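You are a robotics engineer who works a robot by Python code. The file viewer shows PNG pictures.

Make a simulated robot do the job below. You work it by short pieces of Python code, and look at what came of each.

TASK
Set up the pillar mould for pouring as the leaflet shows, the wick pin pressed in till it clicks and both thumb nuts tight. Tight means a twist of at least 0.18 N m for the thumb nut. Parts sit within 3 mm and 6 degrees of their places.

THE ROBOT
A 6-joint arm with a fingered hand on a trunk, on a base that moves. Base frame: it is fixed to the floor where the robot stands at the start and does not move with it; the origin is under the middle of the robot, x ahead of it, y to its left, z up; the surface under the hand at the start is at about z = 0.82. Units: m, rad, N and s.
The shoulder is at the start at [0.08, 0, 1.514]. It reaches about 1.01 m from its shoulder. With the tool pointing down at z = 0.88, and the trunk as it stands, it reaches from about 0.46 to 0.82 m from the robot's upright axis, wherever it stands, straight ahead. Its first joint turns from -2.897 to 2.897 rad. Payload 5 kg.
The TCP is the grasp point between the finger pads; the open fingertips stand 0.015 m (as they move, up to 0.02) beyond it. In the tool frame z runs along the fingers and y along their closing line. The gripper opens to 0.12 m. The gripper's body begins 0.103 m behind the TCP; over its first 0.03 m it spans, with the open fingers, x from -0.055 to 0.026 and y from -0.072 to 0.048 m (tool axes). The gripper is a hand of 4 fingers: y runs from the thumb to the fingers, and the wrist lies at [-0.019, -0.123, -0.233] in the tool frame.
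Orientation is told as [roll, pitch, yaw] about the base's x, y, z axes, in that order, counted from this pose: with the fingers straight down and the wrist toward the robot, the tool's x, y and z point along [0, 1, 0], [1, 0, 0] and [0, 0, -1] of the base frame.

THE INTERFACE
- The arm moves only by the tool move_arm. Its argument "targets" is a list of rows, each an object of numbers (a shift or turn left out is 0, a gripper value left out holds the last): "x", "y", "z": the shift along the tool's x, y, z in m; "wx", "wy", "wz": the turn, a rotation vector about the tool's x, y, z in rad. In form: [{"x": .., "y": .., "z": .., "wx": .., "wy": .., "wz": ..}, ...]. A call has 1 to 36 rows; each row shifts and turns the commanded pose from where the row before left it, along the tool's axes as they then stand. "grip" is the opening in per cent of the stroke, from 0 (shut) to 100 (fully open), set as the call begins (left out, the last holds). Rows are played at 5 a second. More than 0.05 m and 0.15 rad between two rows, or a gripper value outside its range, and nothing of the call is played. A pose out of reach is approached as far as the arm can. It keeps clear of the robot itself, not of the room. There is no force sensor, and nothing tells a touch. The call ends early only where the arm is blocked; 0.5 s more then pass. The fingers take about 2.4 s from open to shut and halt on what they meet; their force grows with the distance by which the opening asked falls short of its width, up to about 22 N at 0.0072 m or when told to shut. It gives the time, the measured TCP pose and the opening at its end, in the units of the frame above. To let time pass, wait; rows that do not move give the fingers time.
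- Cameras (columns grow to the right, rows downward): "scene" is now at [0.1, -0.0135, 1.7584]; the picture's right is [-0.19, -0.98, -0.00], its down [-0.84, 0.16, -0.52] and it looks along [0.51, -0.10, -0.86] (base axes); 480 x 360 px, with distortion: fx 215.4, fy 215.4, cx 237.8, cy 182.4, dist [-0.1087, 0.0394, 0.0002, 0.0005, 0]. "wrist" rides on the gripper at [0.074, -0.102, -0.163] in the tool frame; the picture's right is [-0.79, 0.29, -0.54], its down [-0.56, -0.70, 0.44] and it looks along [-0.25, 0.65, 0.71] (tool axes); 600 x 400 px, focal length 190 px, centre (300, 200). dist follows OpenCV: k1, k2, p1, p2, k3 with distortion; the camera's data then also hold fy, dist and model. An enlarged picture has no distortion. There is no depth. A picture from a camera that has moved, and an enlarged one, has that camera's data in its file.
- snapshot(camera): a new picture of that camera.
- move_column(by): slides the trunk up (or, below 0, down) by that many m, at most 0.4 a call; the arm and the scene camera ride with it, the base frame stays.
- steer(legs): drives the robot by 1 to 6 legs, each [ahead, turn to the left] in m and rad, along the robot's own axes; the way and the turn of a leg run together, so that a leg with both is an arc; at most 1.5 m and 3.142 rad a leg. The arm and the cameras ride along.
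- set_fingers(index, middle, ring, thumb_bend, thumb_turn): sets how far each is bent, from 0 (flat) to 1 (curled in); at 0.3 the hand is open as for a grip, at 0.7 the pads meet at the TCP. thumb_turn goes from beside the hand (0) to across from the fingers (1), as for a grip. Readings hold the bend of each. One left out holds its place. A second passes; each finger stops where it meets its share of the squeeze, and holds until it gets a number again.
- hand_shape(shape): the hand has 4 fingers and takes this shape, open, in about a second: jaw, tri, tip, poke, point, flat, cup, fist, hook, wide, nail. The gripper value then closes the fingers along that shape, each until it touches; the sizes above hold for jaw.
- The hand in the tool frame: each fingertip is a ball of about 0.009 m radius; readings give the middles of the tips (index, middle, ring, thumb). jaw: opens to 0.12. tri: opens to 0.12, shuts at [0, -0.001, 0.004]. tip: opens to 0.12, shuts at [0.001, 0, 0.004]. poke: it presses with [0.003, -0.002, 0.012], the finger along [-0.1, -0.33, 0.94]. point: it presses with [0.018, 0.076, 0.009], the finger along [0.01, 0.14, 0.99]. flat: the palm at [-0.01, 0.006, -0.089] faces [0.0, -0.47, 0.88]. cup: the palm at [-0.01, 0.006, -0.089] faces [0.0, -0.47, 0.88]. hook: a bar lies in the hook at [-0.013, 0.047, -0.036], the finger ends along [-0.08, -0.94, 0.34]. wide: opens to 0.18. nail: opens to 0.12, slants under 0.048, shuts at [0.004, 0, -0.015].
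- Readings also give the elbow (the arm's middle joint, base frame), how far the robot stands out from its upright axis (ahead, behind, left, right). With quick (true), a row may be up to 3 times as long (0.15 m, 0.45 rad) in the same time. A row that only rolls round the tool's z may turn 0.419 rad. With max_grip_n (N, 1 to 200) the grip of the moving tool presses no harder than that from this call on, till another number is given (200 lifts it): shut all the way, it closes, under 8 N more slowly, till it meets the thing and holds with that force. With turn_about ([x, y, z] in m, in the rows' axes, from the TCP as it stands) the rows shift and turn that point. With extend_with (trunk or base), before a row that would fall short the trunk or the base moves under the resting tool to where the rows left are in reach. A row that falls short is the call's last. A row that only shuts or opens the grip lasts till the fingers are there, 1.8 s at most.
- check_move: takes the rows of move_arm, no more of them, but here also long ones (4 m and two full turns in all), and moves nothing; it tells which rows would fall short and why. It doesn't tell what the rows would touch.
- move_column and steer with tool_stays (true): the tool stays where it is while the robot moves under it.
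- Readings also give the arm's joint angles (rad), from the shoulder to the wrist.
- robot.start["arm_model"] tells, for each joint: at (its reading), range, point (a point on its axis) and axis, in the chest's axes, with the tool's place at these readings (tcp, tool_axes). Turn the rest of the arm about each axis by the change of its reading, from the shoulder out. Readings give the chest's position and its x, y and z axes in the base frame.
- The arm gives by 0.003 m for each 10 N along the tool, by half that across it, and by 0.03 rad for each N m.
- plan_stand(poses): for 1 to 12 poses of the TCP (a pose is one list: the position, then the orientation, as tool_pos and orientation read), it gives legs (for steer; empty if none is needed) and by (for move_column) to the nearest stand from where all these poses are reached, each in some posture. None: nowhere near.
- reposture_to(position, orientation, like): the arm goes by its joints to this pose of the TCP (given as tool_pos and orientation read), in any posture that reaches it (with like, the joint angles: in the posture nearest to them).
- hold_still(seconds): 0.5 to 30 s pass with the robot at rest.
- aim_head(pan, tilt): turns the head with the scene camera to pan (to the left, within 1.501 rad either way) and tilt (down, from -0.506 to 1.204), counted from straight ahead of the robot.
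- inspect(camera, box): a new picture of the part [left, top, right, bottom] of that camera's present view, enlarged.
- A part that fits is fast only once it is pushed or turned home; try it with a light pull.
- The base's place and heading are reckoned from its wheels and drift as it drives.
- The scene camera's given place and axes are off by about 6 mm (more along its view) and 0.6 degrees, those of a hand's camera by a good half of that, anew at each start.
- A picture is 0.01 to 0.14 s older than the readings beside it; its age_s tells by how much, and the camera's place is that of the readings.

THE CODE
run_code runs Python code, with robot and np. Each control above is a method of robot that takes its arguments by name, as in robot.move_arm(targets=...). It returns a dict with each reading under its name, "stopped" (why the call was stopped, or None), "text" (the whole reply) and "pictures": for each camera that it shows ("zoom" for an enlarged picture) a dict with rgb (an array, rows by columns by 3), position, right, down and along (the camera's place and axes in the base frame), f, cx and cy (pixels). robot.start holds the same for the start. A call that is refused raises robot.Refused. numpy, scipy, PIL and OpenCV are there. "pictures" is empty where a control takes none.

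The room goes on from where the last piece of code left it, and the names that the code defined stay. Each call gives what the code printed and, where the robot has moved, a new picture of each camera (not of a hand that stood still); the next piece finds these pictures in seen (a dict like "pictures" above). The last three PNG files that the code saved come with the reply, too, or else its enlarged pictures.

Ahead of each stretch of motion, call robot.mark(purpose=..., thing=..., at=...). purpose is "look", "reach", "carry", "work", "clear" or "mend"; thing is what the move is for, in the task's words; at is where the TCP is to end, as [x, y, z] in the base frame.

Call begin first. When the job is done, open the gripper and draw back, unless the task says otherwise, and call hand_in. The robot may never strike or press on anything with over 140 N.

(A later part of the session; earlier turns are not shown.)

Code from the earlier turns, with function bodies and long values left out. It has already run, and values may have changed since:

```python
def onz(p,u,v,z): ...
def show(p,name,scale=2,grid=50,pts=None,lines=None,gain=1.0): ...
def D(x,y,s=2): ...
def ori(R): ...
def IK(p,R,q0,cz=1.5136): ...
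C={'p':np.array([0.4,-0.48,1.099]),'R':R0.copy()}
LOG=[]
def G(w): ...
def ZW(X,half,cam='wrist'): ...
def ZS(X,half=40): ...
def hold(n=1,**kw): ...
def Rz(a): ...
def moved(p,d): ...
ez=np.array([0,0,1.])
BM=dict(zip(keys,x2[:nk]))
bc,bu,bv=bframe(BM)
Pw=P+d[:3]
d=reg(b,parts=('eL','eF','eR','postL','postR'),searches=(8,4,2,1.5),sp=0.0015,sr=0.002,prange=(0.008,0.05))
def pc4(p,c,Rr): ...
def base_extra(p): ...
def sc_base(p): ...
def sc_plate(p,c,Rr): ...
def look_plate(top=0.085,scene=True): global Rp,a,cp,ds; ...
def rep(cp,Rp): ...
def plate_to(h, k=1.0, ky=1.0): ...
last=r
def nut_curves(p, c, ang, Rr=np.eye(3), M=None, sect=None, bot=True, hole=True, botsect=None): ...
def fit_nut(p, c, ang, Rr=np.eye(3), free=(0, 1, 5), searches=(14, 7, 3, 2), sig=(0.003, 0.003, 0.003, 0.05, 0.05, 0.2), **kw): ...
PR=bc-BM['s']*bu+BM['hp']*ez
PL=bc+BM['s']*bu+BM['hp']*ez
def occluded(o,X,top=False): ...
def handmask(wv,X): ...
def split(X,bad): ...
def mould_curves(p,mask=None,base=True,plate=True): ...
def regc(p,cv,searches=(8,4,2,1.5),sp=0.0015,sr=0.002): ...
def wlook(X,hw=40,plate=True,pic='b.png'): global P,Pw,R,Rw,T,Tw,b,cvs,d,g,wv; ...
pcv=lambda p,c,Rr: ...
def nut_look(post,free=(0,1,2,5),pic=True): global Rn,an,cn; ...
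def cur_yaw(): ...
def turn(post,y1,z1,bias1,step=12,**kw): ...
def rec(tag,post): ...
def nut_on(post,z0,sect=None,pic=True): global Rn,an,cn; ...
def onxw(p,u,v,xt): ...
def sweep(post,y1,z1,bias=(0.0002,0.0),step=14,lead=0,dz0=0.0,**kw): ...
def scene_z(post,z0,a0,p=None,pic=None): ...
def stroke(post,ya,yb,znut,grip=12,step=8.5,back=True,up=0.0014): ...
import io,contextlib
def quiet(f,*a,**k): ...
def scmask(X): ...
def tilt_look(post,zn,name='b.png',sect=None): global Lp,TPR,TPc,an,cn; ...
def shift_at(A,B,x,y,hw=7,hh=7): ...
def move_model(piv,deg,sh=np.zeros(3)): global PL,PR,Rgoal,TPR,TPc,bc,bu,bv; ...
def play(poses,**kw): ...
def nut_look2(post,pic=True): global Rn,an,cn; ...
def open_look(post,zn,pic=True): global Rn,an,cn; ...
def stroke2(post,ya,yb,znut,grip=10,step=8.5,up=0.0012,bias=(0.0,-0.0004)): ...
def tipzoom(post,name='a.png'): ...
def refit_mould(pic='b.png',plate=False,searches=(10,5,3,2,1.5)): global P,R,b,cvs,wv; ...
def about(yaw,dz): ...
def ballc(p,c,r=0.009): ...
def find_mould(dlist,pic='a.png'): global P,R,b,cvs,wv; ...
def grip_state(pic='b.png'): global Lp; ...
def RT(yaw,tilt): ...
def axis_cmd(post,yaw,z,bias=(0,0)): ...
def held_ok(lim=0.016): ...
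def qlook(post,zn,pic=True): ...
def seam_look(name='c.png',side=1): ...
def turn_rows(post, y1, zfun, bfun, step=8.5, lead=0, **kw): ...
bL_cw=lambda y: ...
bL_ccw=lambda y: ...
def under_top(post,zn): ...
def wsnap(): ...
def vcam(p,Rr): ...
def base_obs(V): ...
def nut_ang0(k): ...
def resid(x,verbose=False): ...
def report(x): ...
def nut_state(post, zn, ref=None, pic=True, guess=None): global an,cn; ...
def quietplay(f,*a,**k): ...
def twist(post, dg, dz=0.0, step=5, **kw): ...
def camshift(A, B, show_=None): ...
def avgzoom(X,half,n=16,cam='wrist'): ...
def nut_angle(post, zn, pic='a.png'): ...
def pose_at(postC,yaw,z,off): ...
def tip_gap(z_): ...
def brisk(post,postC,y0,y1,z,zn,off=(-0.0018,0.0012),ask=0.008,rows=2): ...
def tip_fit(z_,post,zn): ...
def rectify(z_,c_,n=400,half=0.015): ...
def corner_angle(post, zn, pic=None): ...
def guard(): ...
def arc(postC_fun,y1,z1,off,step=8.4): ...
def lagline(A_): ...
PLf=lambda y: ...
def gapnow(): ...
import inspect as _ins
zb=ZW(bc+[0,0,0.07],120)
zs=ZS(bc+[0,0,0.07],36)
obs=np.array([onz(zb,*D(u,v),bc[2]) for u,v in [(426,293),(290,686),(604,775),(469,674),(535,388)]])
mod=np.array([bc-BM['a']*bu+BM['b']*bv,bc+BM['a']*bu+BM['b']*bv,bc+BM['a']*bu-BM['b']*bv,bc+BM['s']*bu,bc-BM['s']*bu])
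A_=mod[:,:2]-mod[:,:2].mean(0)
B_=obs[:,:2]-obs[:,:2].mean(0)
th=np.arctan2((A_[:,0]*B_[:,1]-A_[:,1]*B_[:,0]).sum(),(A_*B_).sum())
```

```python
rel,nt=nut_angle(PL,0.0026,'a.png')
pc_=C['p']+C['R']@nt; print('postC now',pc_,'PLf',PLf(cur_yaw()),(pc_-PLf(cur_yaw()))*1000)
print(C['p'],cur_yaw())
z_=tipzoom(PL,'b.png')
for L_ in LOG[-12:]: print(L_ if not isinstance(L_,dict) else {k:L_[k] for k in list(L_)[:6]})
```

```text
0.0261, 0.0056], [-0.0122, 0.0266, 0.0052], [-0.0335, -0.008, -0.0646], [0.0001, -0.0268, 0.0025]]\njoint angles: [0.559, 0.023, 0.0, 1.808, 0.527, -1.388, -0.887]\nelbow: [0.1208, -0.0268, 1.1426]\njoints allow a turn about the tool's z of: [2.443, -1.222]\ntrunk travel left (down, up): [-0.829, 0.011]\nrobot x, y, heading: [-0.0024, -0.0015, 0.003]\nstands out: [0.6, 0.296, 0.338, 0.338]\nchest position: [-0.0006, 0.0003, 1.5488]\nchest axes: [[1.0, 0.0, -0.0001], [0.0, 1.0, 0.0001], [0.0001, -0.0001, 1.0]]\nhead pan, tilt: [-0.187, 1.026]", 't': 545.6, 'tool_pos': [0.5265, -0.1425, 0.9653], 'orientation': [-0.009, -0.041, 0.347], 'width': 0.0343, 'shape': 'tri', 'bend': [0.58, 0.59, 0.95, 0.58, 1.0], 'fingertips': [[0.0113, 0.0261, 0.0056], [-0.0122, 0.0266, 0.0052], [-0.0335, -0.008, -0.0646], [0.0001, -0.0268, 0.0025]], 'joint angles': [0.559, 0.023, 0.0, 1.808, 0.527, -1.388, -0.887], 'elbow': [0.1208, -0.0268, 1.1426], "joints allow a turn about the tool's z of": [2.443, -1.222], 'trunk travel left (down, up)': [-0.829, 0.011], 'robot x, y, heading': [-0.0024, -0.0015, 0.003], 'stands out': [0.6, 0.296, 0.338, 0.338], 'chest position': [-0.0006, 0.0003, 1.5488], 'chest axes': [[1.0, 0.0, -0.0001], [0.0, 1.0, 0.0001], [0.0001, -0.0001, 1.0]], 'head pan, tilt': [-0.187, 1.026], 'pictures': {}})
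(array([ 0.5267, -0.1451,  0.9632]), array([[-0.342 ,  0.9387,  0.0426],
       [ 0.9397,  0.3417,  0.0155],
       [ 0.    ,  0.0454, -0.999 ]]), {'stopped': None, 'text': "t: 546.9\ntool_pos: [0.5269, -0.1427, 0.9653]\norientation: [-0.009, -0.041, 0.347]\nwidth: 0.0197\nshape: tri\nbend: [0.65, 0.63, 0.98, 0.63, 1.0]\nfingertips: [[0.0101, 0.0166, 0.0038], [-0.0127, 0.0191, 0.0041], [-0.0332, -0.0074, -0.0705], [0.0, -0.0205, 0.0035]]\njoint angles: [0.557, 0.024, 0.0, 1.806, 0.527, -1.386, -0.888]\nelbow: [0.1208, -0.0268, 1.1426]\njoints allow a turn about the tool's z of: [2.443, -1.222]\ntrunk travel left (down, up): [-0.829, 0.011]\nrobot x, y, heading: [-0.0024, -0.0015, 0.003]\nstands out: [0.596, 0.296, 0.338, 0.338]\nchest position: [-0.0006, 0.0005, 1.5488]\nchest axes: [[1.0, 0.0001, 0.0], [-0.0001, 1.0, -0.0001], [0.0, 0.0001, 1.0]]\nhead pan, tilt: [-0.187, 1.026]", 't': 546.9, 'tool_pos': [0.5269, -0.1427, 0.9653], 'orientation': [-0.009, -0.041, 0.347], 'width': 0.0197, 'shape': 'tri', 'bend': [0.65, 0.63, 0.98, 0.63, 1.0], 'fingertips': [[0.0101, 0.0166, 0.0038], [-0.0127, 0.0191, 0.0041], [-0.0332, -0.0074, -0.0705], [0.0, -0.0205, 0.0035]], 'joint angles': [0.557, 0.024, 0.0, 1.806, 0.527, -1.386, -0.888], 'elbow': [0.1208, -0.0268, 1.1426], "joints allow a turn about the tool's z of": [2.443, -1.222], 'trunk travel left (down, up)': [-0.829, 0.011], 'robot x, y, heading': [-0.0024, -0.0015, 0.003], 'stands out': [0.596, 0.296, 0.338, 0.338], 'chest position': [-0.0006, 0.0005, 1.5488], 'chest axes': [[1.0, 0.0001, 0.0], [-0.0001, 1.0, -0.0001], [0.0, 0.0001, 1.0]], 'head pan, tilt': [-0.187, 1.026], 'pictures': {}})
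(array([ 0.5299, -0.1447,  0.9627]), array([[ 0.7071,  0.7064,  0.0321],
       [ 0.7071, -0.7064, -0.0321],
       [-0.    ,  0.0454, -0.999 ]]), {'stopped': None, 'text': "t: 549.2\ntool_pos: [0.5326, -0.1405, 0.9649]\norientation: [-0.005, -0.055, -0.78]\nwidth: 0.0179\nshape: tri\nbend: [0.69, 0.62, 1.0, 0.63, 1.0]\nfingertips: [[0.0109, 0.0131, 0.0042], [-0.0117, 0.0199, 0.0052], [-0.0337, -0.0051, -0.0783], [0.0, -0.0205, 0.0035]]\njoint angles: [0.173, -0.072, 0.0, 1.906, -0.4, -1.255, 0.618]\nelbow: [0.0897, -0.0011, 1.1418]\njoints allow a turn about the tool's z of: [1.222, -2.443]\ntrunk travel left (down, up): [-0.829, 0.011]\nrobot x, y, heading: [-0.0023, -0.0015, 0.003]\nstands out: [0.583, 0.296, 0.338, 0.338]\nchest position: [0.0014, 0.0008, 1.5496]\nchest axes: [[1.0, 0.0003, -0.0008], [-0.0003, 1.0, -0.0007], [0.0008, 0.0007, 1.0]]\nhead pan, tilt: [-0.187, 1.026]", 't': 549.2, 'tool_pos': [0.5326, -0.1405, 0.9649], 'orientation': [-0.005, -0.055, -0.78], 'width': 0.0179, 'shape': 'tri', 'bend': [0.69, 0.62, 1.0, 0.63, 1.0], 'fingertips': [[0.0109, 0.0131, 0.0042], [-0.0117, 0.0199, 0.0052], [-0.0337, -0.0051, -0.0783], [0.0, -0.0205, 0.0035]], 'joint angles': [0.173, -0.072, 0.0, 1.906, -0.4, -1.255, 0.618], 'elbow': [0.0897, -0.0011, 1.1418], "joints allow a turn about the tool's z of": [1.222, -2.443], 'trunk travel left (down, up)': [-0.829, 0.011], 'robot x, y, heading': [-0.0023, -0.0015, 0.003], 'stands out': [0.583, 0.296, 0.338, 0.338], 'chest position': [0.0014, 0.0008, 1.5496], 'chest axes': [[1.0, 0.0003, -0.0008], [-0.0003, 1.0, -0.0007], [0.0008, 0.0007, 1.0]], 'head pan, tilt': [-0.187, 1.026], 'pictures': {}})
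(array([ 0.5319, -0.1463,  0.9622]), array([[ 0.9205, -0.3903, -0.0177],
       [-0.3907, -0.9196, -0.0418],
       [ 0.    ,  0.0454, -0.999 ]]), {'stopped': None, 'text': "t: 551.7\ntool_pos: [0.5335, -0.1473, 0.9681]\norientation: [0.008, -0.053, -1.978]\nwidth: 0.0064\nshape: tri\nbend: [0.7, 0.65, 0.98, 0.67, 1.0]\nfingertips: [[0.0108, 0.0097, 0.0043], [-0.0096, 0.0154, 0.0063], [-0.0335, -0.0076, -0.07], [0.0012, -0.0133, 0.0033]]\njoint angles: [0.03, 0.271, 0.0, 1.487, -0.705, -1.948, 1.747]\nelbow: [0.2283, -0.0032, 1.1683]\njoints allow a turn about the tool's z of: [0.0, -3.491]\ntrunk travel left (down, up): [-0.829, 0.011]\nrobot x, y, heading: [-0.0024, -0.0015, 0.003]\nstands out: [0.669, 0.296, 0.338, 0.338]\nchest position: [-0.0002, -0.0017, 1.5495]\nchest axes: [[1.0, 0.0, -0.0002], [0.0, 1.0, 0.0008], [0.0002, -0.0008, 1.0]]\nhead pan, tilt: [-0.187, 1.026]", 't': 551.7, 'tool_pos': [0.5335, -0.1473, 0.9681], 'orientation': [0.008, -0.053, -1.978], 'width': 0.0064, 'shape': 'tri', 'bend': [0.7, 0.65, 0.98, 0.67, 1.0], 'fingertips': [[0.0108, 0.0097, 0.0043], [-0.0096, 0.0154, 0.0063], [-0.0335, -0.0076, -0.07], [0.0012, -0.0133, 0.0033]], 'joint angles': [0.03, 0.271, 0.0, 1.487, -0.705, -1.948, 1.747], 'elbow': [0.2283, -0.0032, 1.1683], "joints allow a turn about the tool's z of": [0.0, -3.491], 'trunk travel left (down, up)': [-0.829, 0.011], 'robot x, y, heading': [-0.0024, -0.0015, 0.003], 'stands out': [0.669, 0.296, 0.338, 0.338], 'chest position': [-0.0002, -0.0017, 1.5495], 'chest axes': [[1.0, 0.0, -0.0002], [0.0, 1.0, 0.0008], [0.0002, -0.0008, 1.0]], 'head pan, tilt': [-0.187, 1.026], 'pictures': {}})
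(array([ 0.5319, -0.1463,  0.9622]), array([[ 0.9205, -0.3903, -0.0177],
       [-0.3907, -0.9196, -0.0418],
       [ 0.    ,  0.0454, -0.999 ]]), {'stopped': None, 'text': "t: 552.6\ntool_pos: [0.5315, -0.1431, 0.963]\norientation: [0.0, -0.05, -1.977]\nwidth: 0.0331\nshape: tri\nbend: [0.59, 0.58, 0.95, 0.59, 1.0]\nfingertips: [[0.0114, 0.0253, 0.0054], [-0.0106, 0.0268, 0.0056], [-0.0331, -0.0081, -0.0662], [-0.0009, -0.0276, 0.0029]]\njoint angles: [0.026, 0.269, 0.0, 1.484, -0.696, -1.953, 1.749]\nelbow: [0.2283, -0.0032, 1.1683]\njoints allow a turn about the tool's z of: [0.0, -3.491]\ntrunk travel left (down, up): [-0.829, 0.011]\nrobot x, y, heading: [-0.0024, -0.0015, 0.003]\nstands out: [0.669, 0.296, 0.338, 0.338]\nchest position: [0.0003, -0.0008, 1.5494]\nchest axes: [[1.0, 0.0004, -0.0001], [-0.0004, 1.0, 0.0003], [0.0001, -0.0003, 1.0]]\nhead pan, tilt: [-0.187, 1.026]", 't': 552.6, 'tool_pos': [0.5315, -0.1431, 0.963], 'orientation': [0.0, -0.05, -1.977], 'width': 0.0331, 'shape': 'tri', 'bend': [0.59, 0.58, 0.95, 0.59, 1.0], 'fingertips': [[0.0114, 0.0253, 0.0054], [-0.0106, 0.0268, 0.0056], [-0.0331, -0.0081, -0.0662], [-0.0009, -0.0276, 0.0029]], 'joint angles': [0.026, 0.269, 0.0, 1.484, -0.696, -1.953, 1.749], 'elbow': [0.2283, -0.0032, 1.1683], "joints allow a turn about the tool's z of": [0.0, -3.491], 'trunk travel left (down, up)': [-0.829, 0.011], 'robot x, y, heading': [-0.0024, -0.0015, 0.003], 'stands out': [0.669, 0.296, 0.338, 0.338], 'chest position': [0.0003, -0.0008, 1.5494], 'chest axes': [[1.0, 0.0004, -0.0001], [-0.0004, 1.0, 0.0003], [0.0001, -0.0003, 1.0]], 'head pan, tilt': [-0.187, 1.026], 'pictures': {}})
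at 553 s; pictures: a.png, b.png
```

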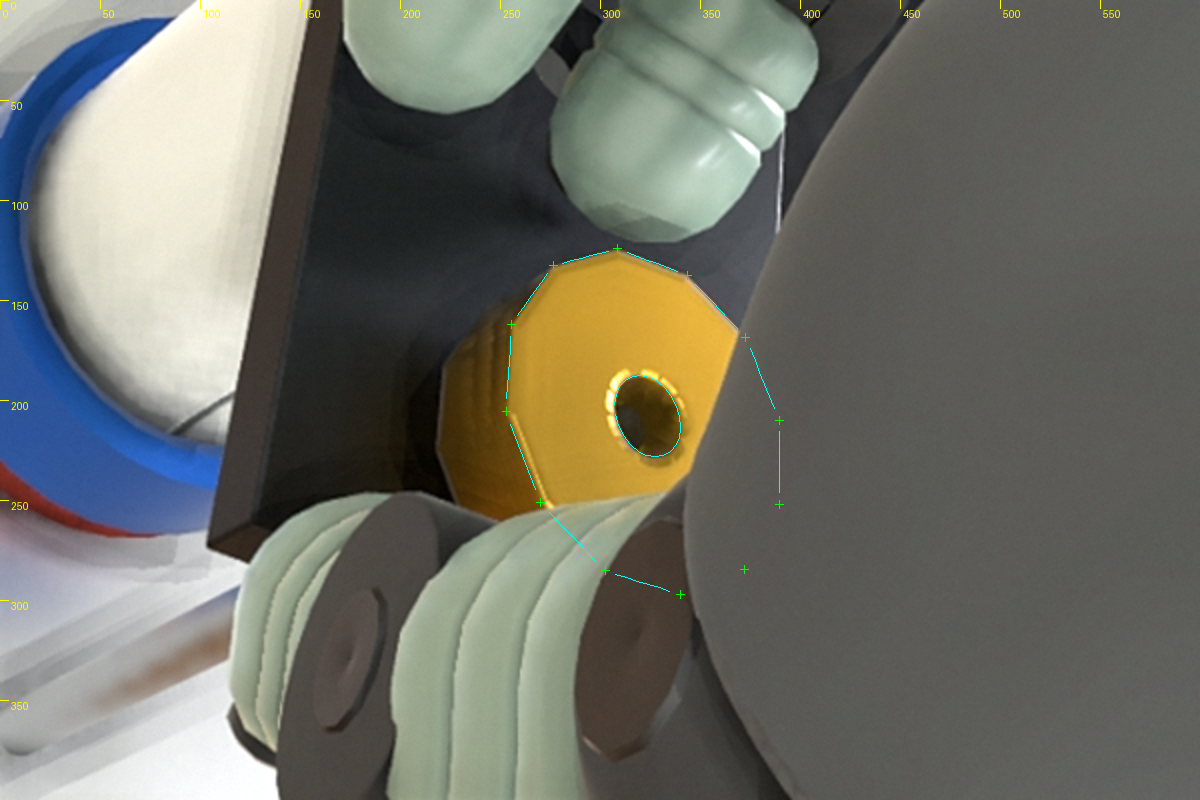

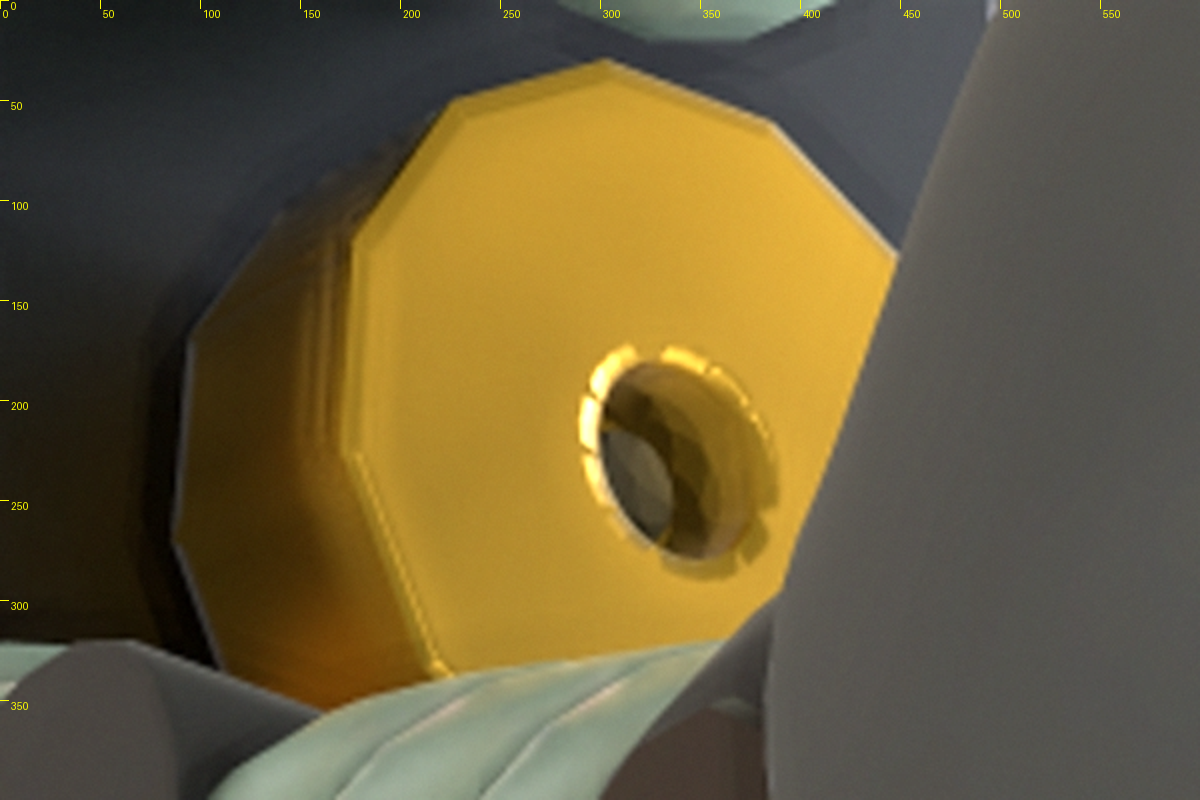

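```python
print(rel,nt*1000,pc_,PLf(cur_yaw()),(pc_-PLf(cur_yaw()))*1000, C['p'],cur_yaw())
# history of grips: cmd yaw, reading minus cmd, fingertips
for L_ in LOG[-70:]:
    try:
        p_,R_,r_=L_; t_=np.array(r_['fingertips'])*1000
        print(r_['t'],'yaw %.0f'%np.degrees(ori(R_))[2],'cmd',(p_*1000).round(1),'rd-cmd',((np.array(r_['tool_pos'])-p_)*1000).round(1),'w %.1f'%(r_['width']*1000),'i',t_[0,:2],'m',t_[1,:2],'th',t_[3,:2],'lag %.2f'%((np.degrees(r_['orientation'][2]-ori(R_)[2])+180)%360-180))
    except Exception as e: print('?',e)
```

```text
3] lag -0.18
430.2 yaw -54 cmd [ 518.  -207.8  949.8] rd-cmd [-0.9  2.1 -0.6] w 70.1 i [11.  45.1] m [-11.   44.1] th [  0.2 -46.3] lag -0.06
431.7 yaw -54 cmd [ 518.  -207.8  949.8] rd-cmd [-0.5  2.  -0.6] w 44.8 i [11.9 31. ] m [-11.2  31.1] th [ -0.2 -33.4] lag -0.06
434.2 yaw -16 cmd [ 514.  -198.8  949.8] rd-cmd [0.8 0.4 0.3] w 46.9 i [10.4 37.1] m [-11.9  28. ] th [  1.1 -31.5] lag -1.37
435.7 yaw -2 cmd [ 514.  -198.8  949.4] rd-cmd [-1.2  0.8  1.9] w 48.9 i [ 9.9 38.8] m [-11.9  26.7] th [  3.4 -33.5] lag -1.45
437.6 yaw 18 cmd [ 513.5 -200.3  948.8] rd-cmd [ 0.4  1.1 -0.4] w 50.5 i [10.  40.2] m [-10.8  24.3] th [  8.5 -36. ] lag -1.45
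439.0 yaw 27 cmd [ 516.5 -205.3  948.8] rd-cmd [-2.4  3.4  0.7] w 51.0 i [10.  40.2] m [-10.6  25.5] th [ 10.9 -35.9] lag -1.34
441.2 yaw 23 cmd [ 511.  -195.3  989.2] rd-cmd [-0.9  4.  -1.1] w 96.0 i [10.8 56.2] m [-11.   57.6] th [  0.1 -58.1] lag 0.14
443.2 yaw 76 cmd [ 529.1 -146.1  992. ] rd-cmd [-1.2  2.3 -0.2] w 35.3 i [11.4 26.3] m [-10.8  25.5] th [ -0.1 -28. ] lag -0.08
444.7 yaw 86 cmd [ 528.5 -148.   965. ] rd-cmd [-0.7  2.3 -0.1] w 35.7 i [11.4 26.3] m [-10.8  25.5] th [ -0.1 -28. ] lag -0.23
446.0 yaw 86 cmd [ 528.5 -148.   965. ] rd-cmd [-0.4  2.7 -0.1] w 20.5 i [12.2 17.6] m [-10.9  18.9] th [  0.3 -19.6] lag -0.11
449.3 yaw -14 cmd [ 526.9 -146.9  964.5] rd-cmd [-0.8  3.7  0.4] w 19.0 i [12.2 17.6] m [-12.2  19.4] th [ -0.1 -18.5] lag 0.31
452.6 yaw -114 cmd [ 528.8 -145.6  963.2] rd-cmd [-0.3  3.2  2.3] w 18.2 i [12.5 16.5] m [-11.9  14.6] th [ -0.2 -16.8] lag -0.02
459.2 yaw 86 cmd [ 529.  -148.   964.6] rd-cmd [0.1 1.9 1.3] w 35.8 i [11.9 24.5] m [-11.1  27. ] th [  0.2 -26.6] lag 0.12
459.8 yaw 86 cmd [ 529.  -148.3  962. ] rd-cmd [-0.2  2.6  3. ] w 35.4 i [11.9 24.5] m [-11.1  27. ] th [  0.2 -26.6] lag 0.00
466.1 yaw -114 cmd [ 530.2 -146.4  961.4] rd-cmd [-0.3  3.4  0.5] w 14.4 i [12.  14.8] m [-12.3  13.1] th [ -1.9 -17.4] lag 0.10
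467.5 yaw -114 cmd [ 530.2 -146.4  961.4] rd-cmd [-1.9  3.9  1.3] w 34.3 i [10.9 27.5] m [-11.7  25.4] th [ -0.4 -26.9] lag 0.15
472.0 yaw 48 cmd [ 528.1 -147.9  964. ] rd-cmd [-0.1  2.2  2.9] w 34.5 i [10.6 26. ] m [-11.7  25.4] th [ -0.4 -26.9] lag 0.19
472.6 yaw 48 cmd [ 528.6 -148.2  961.8] rd-cmd [-0.8  3.1  2.7] w 34.9 i [10.6 26. ] m [-11.7  25.4] th [ -0.4 -26.9] lag 0.01
475.6 yaw 78 cmd [ 495.6 -246.6  963.2] rd-cmd [-0.9  2.   0.8] w 36.8 i [11.1 28.2] m [-10.1  28.2] th [ -0.3 -29. ] lag -0.02
476.0 yaw 78 cmd [ 496.3 -246.   960. ] rd-cmd [0.1 2.5 2.2] w 36.8 i [11.1 28.2] m [-10.4  26.3] th [ -0.3 -29. ] lag -0.14
477.5 yaw 78 cmd [ 496.3 -246.   960. ] rd-cmd [-0.7  0.8  2.3] w 14.8 i [10.8 15.3] m [-11.9  14.3] th [ -2.2 -14. ] lag -0.14
478.4 yaw 66 cmd [ 495.9 -245.9  960. ] rd-cmd [-0.5  0.8  2.5] w 14.5 i [10.8 15.3] m [-11.7  12.9] th [ -2.2 -14. ] lag 0.35
479.6 yaw 50 cmd [ 495.6 -245.7  960. ] rd-cmd [ 0.4 -0.6  2.3] w 12.9 i [11.4 16.5] m [-12.2   9.8] th [ -6.4 -14.2] lag 0.13
481.3 yaw 50 cmd [ 495.6 -245.7  960. ] rd-cmd [-0.4  2.6  2. ] w 37.6 i [11.5 30.7] m [-11.7  26.5] th [ -0.1 -27. ] lag 0.25
482.6 yaw 50 cmd [ 495.6 -245.7  960. ] rd-cmd [-0.4  2.1  2.1] w 17.5 i [11.2 17.7] m [-11.   15.6] th [ -0.5 -17.6] lag 0.25
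483.5 yaw 42 cmd [ 495.4 -245.6  960. ] rd-cmd [-0.8  0.8  2.4] w 15.6 i [11.8 17.3] m [-12.5  12.3] th [ -2.1 -16.3] lag 0.34
484.2 yaw 34 cmd [ 495.2 -245.5  960. ] rd-cmd [-0.8  0.9  2.5] w 15.8 i [11.8 17.3] m [-11.9  13.4] th [ -2.7 -16.4] lag 0.43
485.5 yaw 34 cmd [ 495.2 -245.5  960. ] rd-cmd [1.3 2.2 2. ] w 20.7 i [12.1 18.6] m [-12.1  17.9] th [ -2.6 -19.4] lag 0.32
486.6 yaw 44 cmd [ 495.4 -245.6  960. ] rd-cmd [0.1 1.2 2.3] w 20.8 i [11.9 17. ] m [-11.7  16.5] th [ -2.8 -19.2] lag 0.06
487.7 yaw 54 cmd [ 495.7 -245.8  960. ] rd-cmd [0.  1.4 2.2] w 22.0 i [11.4 16.7] m [-11.7  16.5] th [ -3.  -19.6] lag 0.32
489.0 yaw 78 cmd [ 494.1 -246.5  960.3] rd-cmd [0.3 2.8 2.4] w 34.0 i [10.8 25.5] m [-12.1  26.1] th [  0.4 -26.2] lag 0.09
490.7 yaw 34 cmd [ 493.6 -244.4  960. ] rd-cmd [-0.5  2.6  4.2] w 17.1 i [10.5 11.9] m [-11.5  16.8] th [ -1.3 -13.8] lag 0.09
492.2 yaw 34 cmd [ 493.6 -244.4  960. ] rd-cmd [0.2 2.2 1.8] w 32.3 i [10.7 24.5] m [-12.3  24.4] th [ -0.6 -25.6] lag 0.32
494.0 yaw 78 cmd [ 494.  -246.2  960.3] rd-cmd [-0.3  2.   2.1] w 33.2 i [10.7 24.5] m [-12.1  25.7] th [ -0.6 -25.6] lag 0.15
495.8 yaw 34 cmd [ 493.6 -244.4  960. ] rd-cmd [-0.6  0.9  2.5] w 13.2 i [10.7 13.2] m [-11.7  16.3] th [ -3.8 -14.7] lag 0.21
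497.3 yaw 34 cmd [ 493.6 -244.4  960. ] rd-cmd [0.7 2.6 2.6] w 33.6 i [11.7 25.8] m [-11.8  25. ] th [ -0.1 -27.4] lag 0.26
499.9 yaw 80 cmd [ 494.  -246.2  960.3] rd-cmd [0.1 3.2 0.7] w 33.6 i [11.7 25.8] m [-11.5  26.7] th [  0.  -26.2] lag 0.20
501.7 yaw 28 cmd [ 493.4 -243.9  960. ] rd-cmd [-0.8  3.7  2.8] w 11.4 i [11.7 10.1] m [-11.9  16.6] th [ -1.7 -15.2] lag 0.21
503.4 yaw 28 cmd [ 493.4 -243.9  960. ] rd-cmd [0.1 3.1 2.1] w 33.3 i [12.4 24.8] m [-11.2  25.7] th [  0.  -26.7] lag 0.21
505.3 yaw 68 cmd [ 493.8 -246.1  960.3] rd-cmd [-0.7  1.4  2.8] w 33.8 i [12.7 26.3] m [-11.2  25.7] th [  0.3 -26.4] lag 0.12
506.6 yaw 68 cmd [ 493.8 -246.1  960.3] rd-cmd [0.3 2.  2.1] w 21.8 i [10.2 18.3] m [-10.7  19.3] th [  0.3 -18.6] lag 0.01
507.6 yaw 56 cmd [ 493.5 -245.6  960.2] rd-cmd [-0.2  3.5  2.2] w 20.7 i [11.5 17. ] m [-11.   19.6] th [ -2.5 -18.8] lag 0.38
508.5 yaw 44 cmd [ 493.3 -244.9  960.2] rd-cmd [-0.2  2.6  2.6] w 20.4 i [11.5 17. ] m [-11.   19.6] th [ -2.5 -18.8] lag 0.81
510.0 yaw 44 cmd [ 493.3 -244.9  960.2] rd-cmd [-0.2  1.7  3.5] w 33.3 i [10.7 26.6] m [-12.5  24.6] th [ -1.1 -27.3] lag 0.35
512.8 yaw 28 cmd [ 527.2 -147.1  963.4] rd-cmd [-0.7  2.4  1.8] w 36.0 i [11.2 26.5] m [-12.   27.3] th [ -0.1 -29.1] lag 0.22
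513.4 yaw 24 cmd [ 527.  -146.3  963.6] rd-cmd [-1.4  3.   3.6] w 36.0 i [11.2 26.5] m [-12.   27.3] th [ -0.1 -29.1] lag -0.01
514.7 yaw 24 cmd [ 527.  -146.3  963.6] rd-cmd [-0.2  4.4  1.5] w 20.8 i [12.4 17. ] m [-11.6  20.1] th [ -0.2 -19.8] lag 0.11
515.9 yaw 5 cmd [ 527.5 -145.6  963.5] rd-cmd [-0.3  3.1  2.9] w 19.8 i [11.9 15.4] m [-10.6  19.4] th [ -1.2 -18.8] lag 0.14
517.0 yaw -18 cmd [ 528.3 -145.2  963.3] rd-cmd [0.8 3.8 2.6] w 19.1 i [12.1 16.3] m [-10.8  19. ] th [ -1.2 -18.8] lag 0.37
518.9 yaw -62 cmd [ 530.3 -145.6  962.2] rd-cmd [0.1 3.4 2. ] w 20.0 i [12.1 16.3] m [-10.8  19. ] th [ -0.1 -18.8] lag 0.06
520.9 yaw -113 cmd [ 532.4 -146.9  961.8] rd-cmd [-0.7  3.2  2. ] w 19.4 i [11.5 15.3] m [-11.7  18.5] th [ -0.5 -19.3] lag 0.07
522.4 yaw -113 cmd [ 532.4 -146.9  961.8] rd-cmd [-1.   2.9  1.6] w 34.2 i [11.  26.2] m [-12.7  25.7] th [ -0.1 -28.3] lag -0.04
527.6 yaw 80 cmd [ 527.1 -148.4  963.6] rd-cmd [-0.6  2.4  2.9] w 32.7 i [11.  26.2] m [-12.7  25.7] th [  0.2 -27.1] lag 0.29
537.6 yaw 80 cmd [ 527.4 -148.5  962.9] rd-cmd [-1.   2.5  2. ] w 32.7 i [11.  26.2] m [-12.7  25.7] th [  0.2 -27.1] lag 0.06
538.9 yaw 80 cmd [ 527.4 -148.5  962.9] rd-cmd [-0.1  1.7  1.8] w 10.2 i [11.8 13.5] m [-11.8  16.5] th [ -0.9 -14.6] lag 0.06
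542.1 yaw 19 cmd [ 527.3 -146.5  962. ] rd-cmd [-0.7  2.7  3.2] w 35.7 i [11.4 27.1] m [-11.9  27.4] th [  0.  -28.1] lag 0.08
543.4 yaw 19 cmd [ 527.3 -146.5  962. ] rd-cmd [-0.7  2.6  3.4] w 15.5 i [11.2 15.8] m [-11.7  16.4] th [ -0.6 -16.9] lag 0.08
545.2 yaw 20 cmd [ 527.  -145.8  964.5] rd-cmd [1.  1.8 3.2] w 34.3 i [11.3 26.1] m [-12.2  26.6] th [  0.1 -26.8] lag -0.06
545.6 yaw 20 cmd [ 526.7 -145.1  963.2] rd-cmd [-0.2  2.6  2.1] w 34.3 i [11.3 26.1] m [-12.2  26.6] th [  0.1 -26.8] lag -0.12
546.9 yaw 20 cmd [ 526.7 -145.1  963.2] rd-cmd [0.2 2.4 2.1] w 19.7 i [10.1 16.6] m [-12.7  19.1] th [  0.  -20.5] lag -0.12
549.2 yaw -45 cmd [ 529.9 -144.7  962.7] rd-cmd [2.7 4.2 2.2] w 17.9 i [10.9 13.1] m [-11.7  19.9] th [  0.  -20.5] lag 0.31
551.7 yaw -113 cmd [ 531.9 -146.3  962.2] rd-cmd [ 1.6 -1.   5.9] w 6.4 i [10.8  9.7] m [-9.6 15.4] th [  1.2 -13.3] lag -0.33
552.6 yaw -113 cmd [ 531.9 -146.3  962.2] rd-cmd [-0.4  3.2  0.8] w 33.1 i [11.4 25.3] m [-10.6  26.8] th [ -0.9 -27.6] lag -0.27
at 553 s; pictures: none, as the robot has not moved
```

```python
print(rel,nt*1000,pc_,PLf(cur_yaw()),(pc_-PLf(cur_yaw()))*1000, C['p'],cur_yaw())
for y_ in (-113,-60,0,26):
    p_,R_=pose_at(PLf(y_),y_,0.966,(-0.001,0.0013)); 
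    print(y_,p_)
r_=robot.check_move(targets=[{'z':-0.003}]); print(r_['text'][:300])
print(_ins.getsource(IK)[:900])
```

```text
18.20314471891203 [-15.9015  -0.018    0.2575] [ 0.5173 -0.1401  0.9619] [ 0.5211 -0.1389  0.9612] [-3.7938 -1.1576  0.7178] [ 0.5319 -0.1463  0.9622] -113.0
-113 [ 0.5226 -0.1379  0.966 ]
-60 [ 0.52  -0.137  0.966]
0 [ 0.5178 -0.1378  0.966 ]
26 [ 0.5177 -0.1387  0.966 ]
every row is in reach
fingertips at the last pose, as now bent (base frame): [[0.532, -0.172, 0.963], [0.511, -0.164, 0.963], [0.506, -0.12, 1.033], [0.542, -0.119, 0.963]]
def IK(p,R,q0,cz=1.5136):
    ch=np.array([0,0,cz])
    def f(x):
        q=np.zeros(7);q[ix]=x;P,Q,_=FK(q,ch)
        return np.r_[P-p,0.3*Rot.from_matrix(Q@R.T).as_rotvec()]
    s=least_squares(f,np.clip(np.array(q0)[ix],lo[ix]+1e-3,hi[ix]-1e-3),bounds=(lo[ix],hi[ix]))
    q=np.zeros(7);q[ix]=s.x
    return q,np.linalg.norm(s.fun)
at 553 s; pictures: scene, wrist
```

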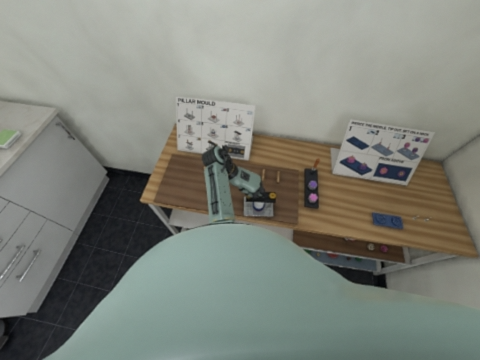

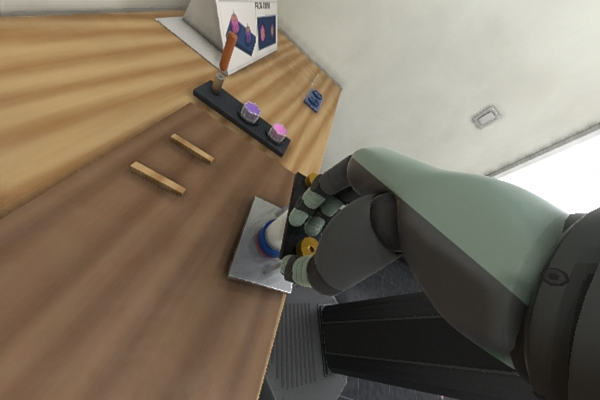

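```python
move_model(bc.copy(),0,np.array([-0.0035,-0.0012,0]))
y1=26.0; OFF=(-0.0009,0.0013)
pe,_=pose_at(PLf(y1),y1,0.9655,OFF)
robot.mark(purpose='mend',thing='left thumb nut',at=pe.tolist())
y0=cur_yaw(); o0=(C['R'].T@(np.r_[PLf(y0)[:2],C['p'][2]-0.004]-C['p']))[:2]; print(o0)
ys=[y0,y0+1.5,y0+5.5]; fr=[0.12,0.55,0.9]; zs_=[0.9652,0.9672,0.9678]
n=int(np.ceil((y1-ys[-1])/8.4+0.5)); w_=np.ones(n); w_[-1]=0.5; u_=np.cumsum(w_)/w_.sum()
poses=[pose_at(PLf(y_),y_,z_,o0+(np.array(OFF)-o0)*f_) for y_,f_,z_ in zip(ys,fr,zs_)]
for s_ in u_:
    y_=ys[-1]+(y1-ys[-1])*s_; poses.append(pose_at(PLf(y_),y_,0.9678-0.0023*max(0,(s_-0.7)/0.3),OFF))
q=np.array(last['joint angles']); 
for p_,R_ in poses:
    q,e=IK(p_,R_,q,1.549); assert e<5e-4,(e,q)
quietplay(play,poses,grip=G(0.039))
print(last['t'],last['width'],(np.array(last['tool_pos'])-C['p'])*1000)
rel,nt=nut_angle(PL,0.0026,'a.png'); z_=tipzoom(PL,'b.png')
print('in hand',(rel+np.degrees(BM['yaw'])-cur_yaw())%30-15)
```

```text
[-0.0156 -0.0003]
557.0 0.0389 [-0.3571  2.5518  1.3   ]
 t 557.0 yaw 26.0 nut on base 18.6 fit 0.55 nut in tool [-0.6  0.8  2.5] under [1.3 1.5 1.7] Pw-cmd [-0.6  1.4  0.8] reg [-0.8  0.8  0.6 -5.7  0.3 -0.2] w 0.0389
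in hand -5.02520068799997
at 557 s; pictures: scene, wrist, a.png, b.png
```

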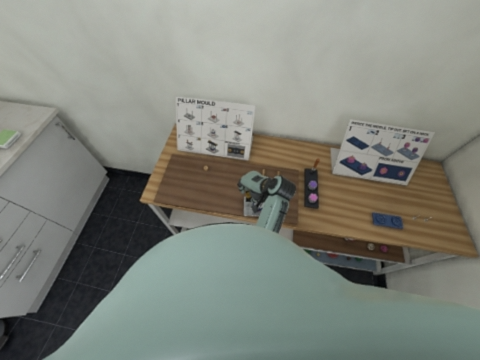

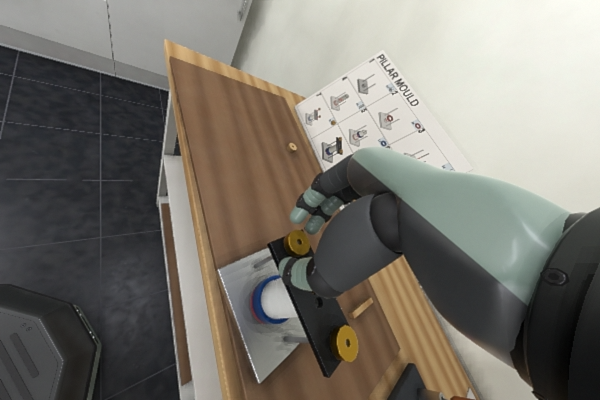

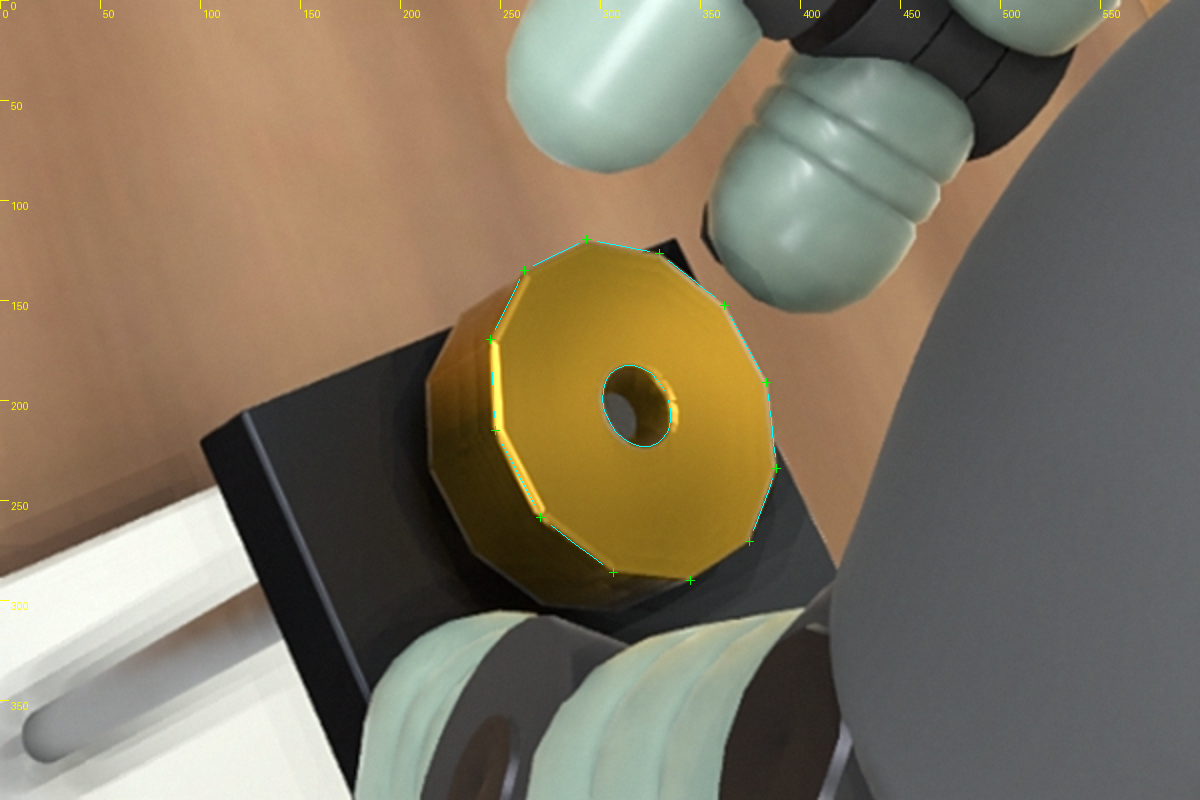

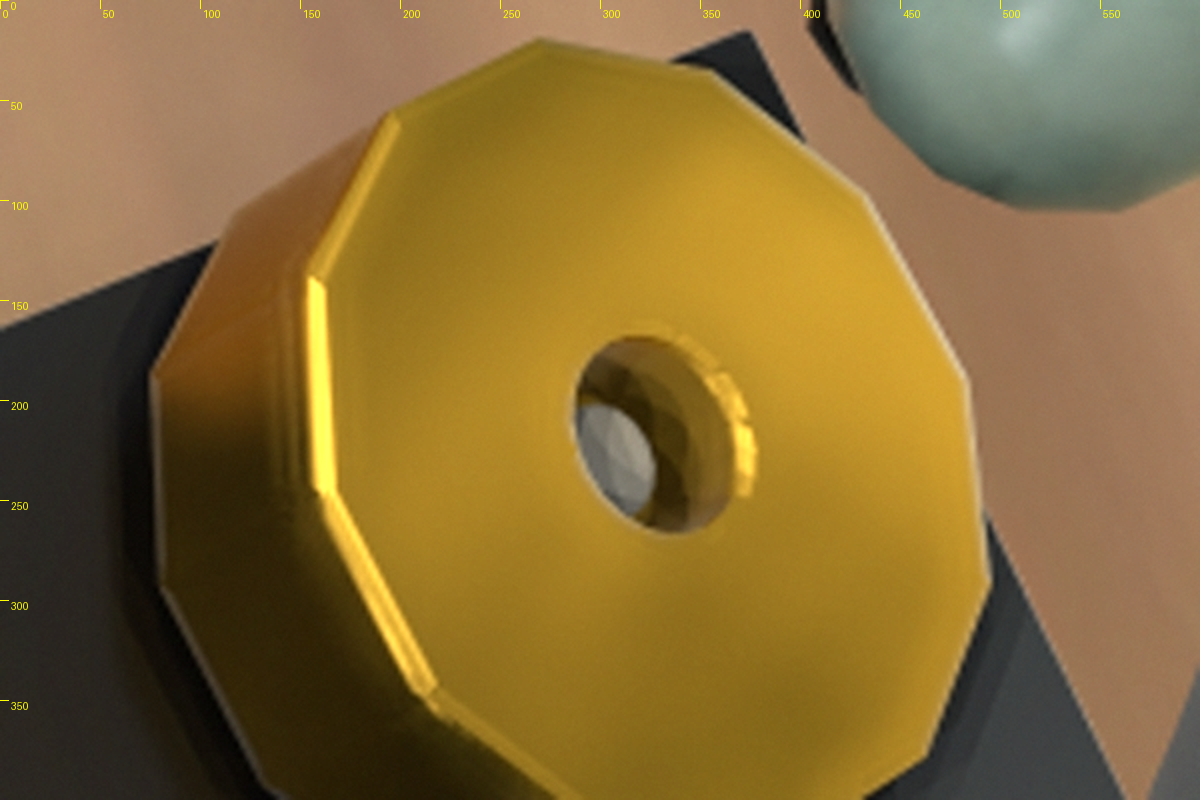

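```python
pt=C['p']+C['R']@np.array([0.0003,-0.0005,0]); pt[2]=C['p'][2]-0.0016
robot.mark(purpose='reach',thing='left thumb nut',at=pt.tolist())
quietplay(play,[(pt,C['R'].copy())])
print(last['t'],last['width'],(np.array(last['tool_pos'])-C['p'])*1000)
rel,nt=nut_angle(PL,0.0026,None); print('in hand',(rel+np.degrees(BM['yaw'])-cur_yaw())%30-15, Pw)
def st():
    t_=np.array(last['fingertips'])*1000; dv_=(np.array(last['tool_pos'])-C['p']-np.array([-0.0003,0.0028,0.002]))@C['R']*1000
    print('t',last['t'],'yaw %.1f'%cur_yaw(),'gap %.1f'%(gapnow()*1000),'i-m %.1f'%(t_[0,1]-t_[1,1]),'thumb',t_[3,:2],'arm dev (tool)',dv_.round(1),'lag %.2f'%((np.degrees(last['orientation'][2])-cur_yaw()+180)%360-180))
    return t_,dv_
if 0.5<nt[2]*1000<1.6 and abs(nt[0]+0.0009)<0.0009:
    robot.mark(purpose='work',thing='left thumb nut',at=C['p'].tolist())
    quietplay(hold,1,grip=G(0.011),max_grip_n=200); st(); A0=corner_angle(PL,0.0026,'a.png')
```

```text
557.5 0.0389 [-0.8766  3.4012  1.2   ]
 t 557.5 yaw 26.0 nut on base 19.0 fit 0.52 nut in tool [-1.4  1.8  0.9] under [3.  3.2 3.3] Pw-cmd [-1.1  1.6  0.7] reg [-1.6  0.6 -0.6 -6.7  0.4 -0.3] w 0.0389
in hand -4.568991291537529 [ 0.5125 -0.1383  0.9646]
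t 558.8 yaw 26.0 gap 36.7 i-m -2.8 thumb [  0.1 -19. ] arm dev (tool) [1.  0.2 0.9] lag -0.16
 t 558.8 yaw 26.0 lag -0.11 nut on base 17.7 w 0.0192 tips [[11.3, 16.3, 5.2], [-12.3, 19.1, 5.5], [0.1, -19.0, 3.3]] nut in tool [-1.6  1.3  1. ] Pw-cmd [-0.6  1.9  0.9]
at 559 s; pictures: scene, wrist, a.png
```

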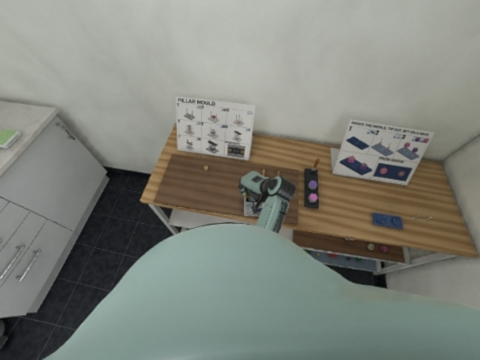

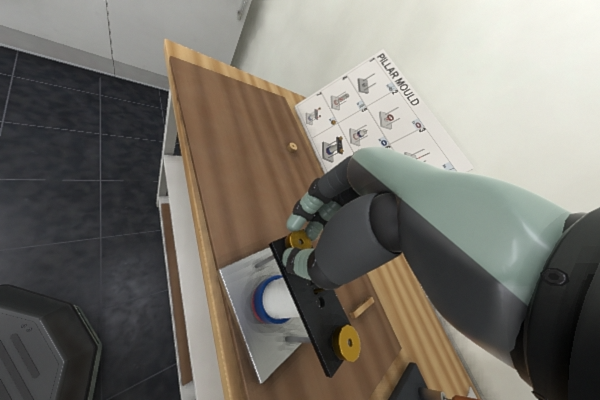

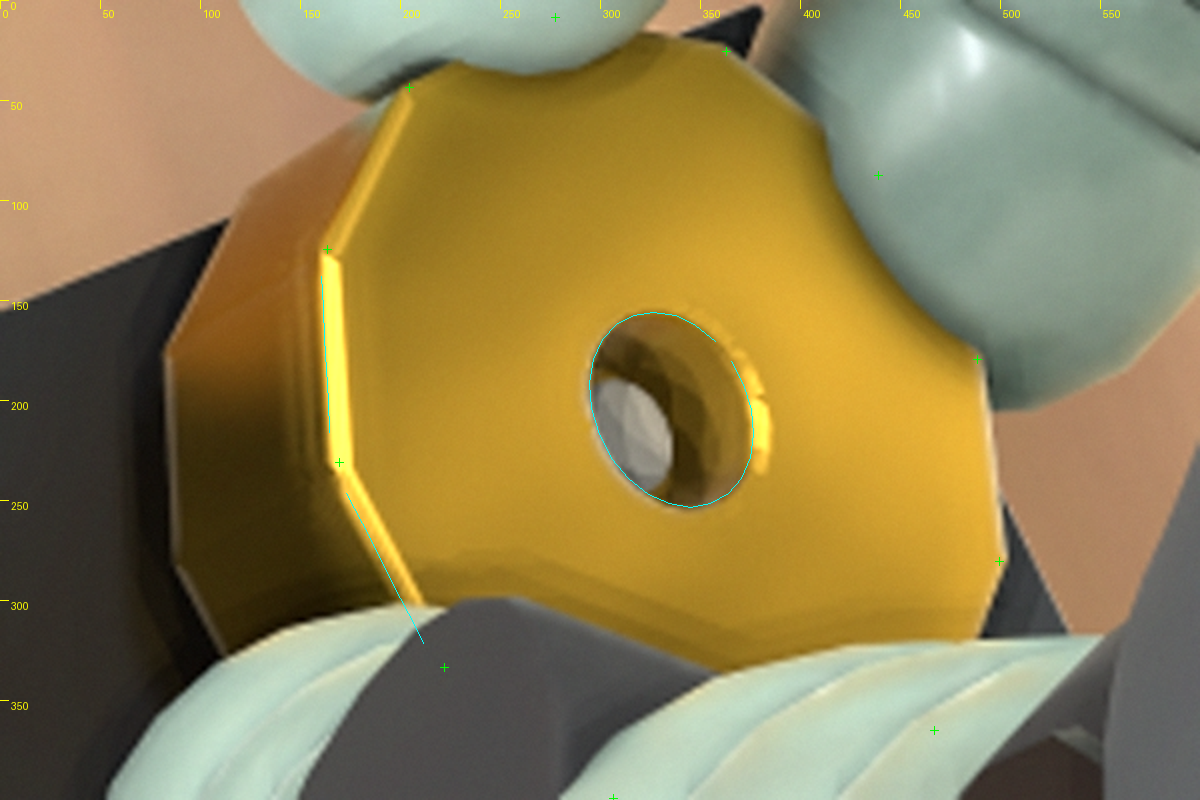

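```python
def cur_off():
    y_=cur_yaw(); return (C['R'].T@(np.r_[PLf(y_)[:2],C['p'][2]-0.004]-C['p']))[:2]
def arc2(y1,z1,o1,step=8.4):
    y0=cur_yaw(); z0=C['p'][2]; o0=cur_off(); n=int(np.ceil(abs(y1-y0)/step+0.6)); w_=np.ones(n); w_[0]=w_[-1]=0.7; u_=np.cumsum(w_)/w_.sum()
    return quietplay(play,[pose_at(PLf(y0+(y1-y0)*s_),y0+(y1-y0)*s_,z0+(z1-z0)*s_,o0+(np.array(o1)-o0)*min(1,2*s_)) for s_ in u_])
def measure(zn=0.0026,pic='a.png'):
    buf=io.StringIO()
    with contextlib.redirect_stdout(buf): A_=corner_angle(PL,zn,pic)
    s_=buf.getvalue(); import re
    nob=float(re.search(r'nut on base ([\d.]+)',s_).group(1)); nt_=np.array([float(v) for v in re.search(r'nut in tool \[([^\]]+)\]',s_).group(1).split()]); lag=float(re.search(r'lag (-?[\d.]+)',s_).group(1))
    inh=(nob+np.degrees(BM['yaw'])-cur_yaw())%30-15
    print('    nut on base',nob,'in hand %.1f'%inh,'in tool',nt_,'cam lag',lag,'reg',(d*1000).round(1)); return A_,nt_,inh,lag
o=cur_off(); print('off',o*1000); o[0]+=0.0007
robot.mark(purpose='work',thing='left thumb nut',at=pose_at(PLf(-113),-113,0.9634,o)[0].tolist())
A0,nt_,inh0,lag=measure()
for y_ in (-2,-30):
    arc2(y_,C['p'][2]-0.00012,o); t_,dv_=st(); A0,nt_,inh,lag=measure()
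    if gapnow()<0.034 or abs(nt_[0]+0.8)>2 or lag>0.5 or abs(t_[3,0])>2.2 or abs(inh-inh0)>7: print('stop'); break
    o[0]+=0.0006*np.clip(-0.8-nt_[0],-1.5,1.5)
```

```text
off [-1.2     1.7961]
    nut on base 17.9 in hand -5.7 in tool [-1.6  1.3  1. ] cam lag -0.12 reg [-1.4  0.3 -0.1 -5.1  1.1 -1.1]
t 560.1 yaw -2.0 gap 34.6 i-m -8.3 thumb [ -3.  -17.6] arm dev (tool) [1.6 0.2 0.2] lag 0.17
    nut on base 14.4 in hand -11.2 in tool [-3.2  2.1  1.2] cam lag 0.11 reg [-0.9 -0.2  0.5 -2.6  1.4 -1.4]
stop
at 560 s; pictures: scene, wrist, a.png
```

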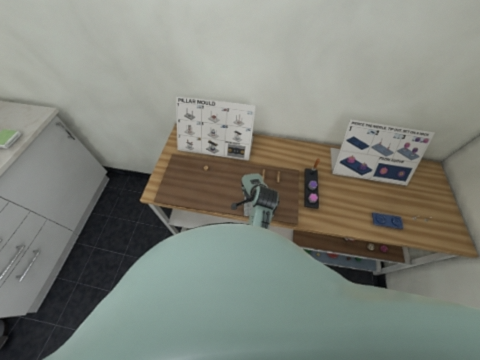

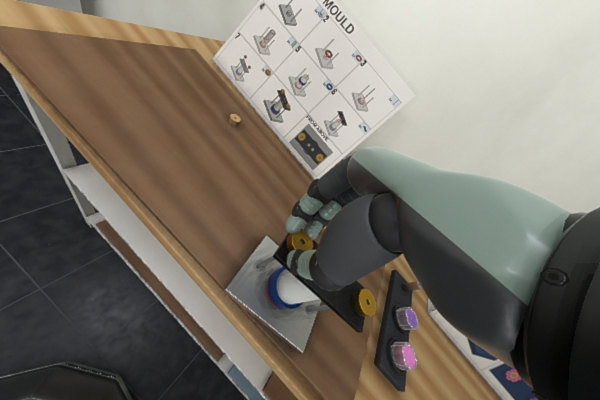

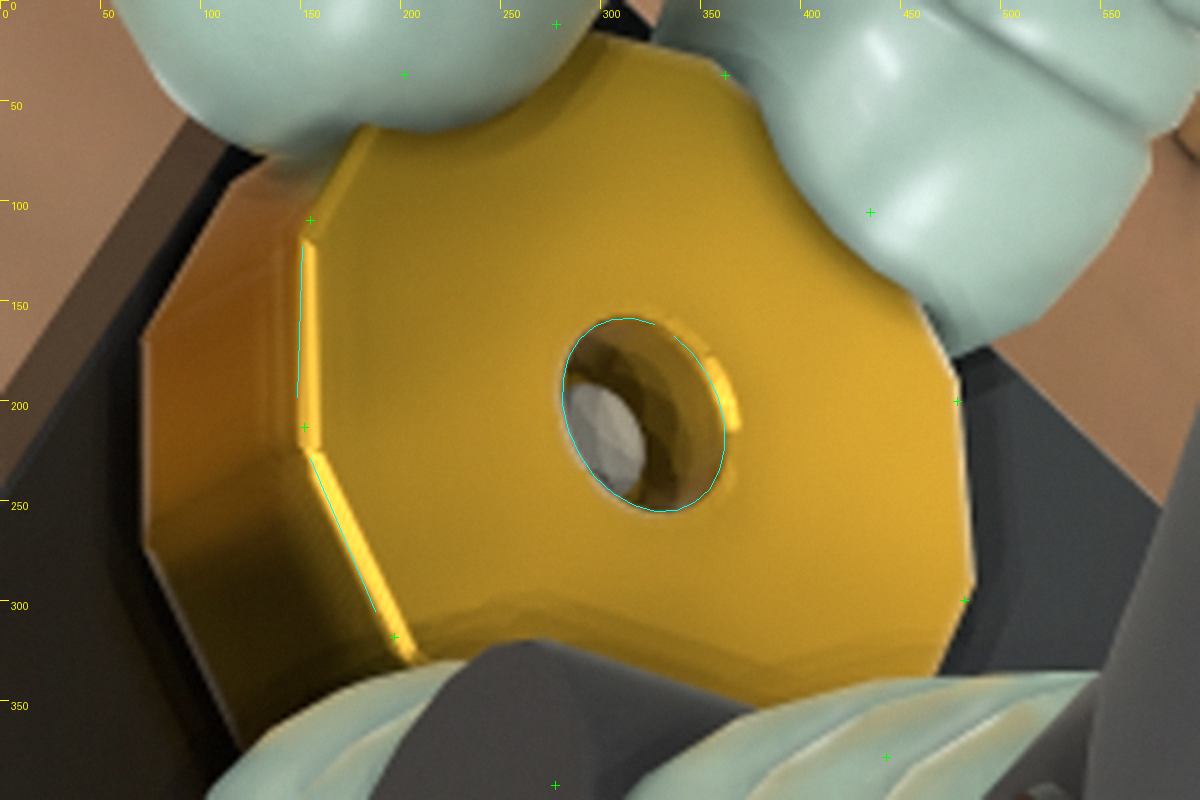

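```python
A0=wsnap()
zc=moved(ZW(PL+0.0026*ez,16),d)
robot.mark(purpose='work',thing='left thumb nut',at=C['p'].tolist())
quietplay(hold,1,grip=G(0.034)); st()
xs_=camshift(A0,wsnap()); print('torque',-xs_[5]/0.03)
rel,nt=nut_angle(PL,0.0026,'a.png'); z_=tipzoom(PL,'b.png')
```

```text
t 561.6 yaw -2.0 gap 54.4 i-m -0.8 thumb [ -1.1 -28. ] arm dev (tool) [-0.8 -1.4  1.5] lag -0.41
 hand moved mm [-0.33 -2.12  0.82] in tool [-2.13 -0.22 -0.83] turned deg [-0.153  0.247 -0.512] +- 0.027 n [51, 0] res 0.164
torque 0.2975864127896669
 t 561.6 yaw -2.0 nut on base 18.0 fit 0.45 nut in tool [-0.1  2.4  1.1] under [2.3 2.6 3.1] Pw-cmd [-0.9  0.6  1.1] reg [ 0.3  0.2 -0.4 -4.9  0.8 -1.5] w 0.035
at 562 s; pictures: scene, wrist, a.png, b.png
```

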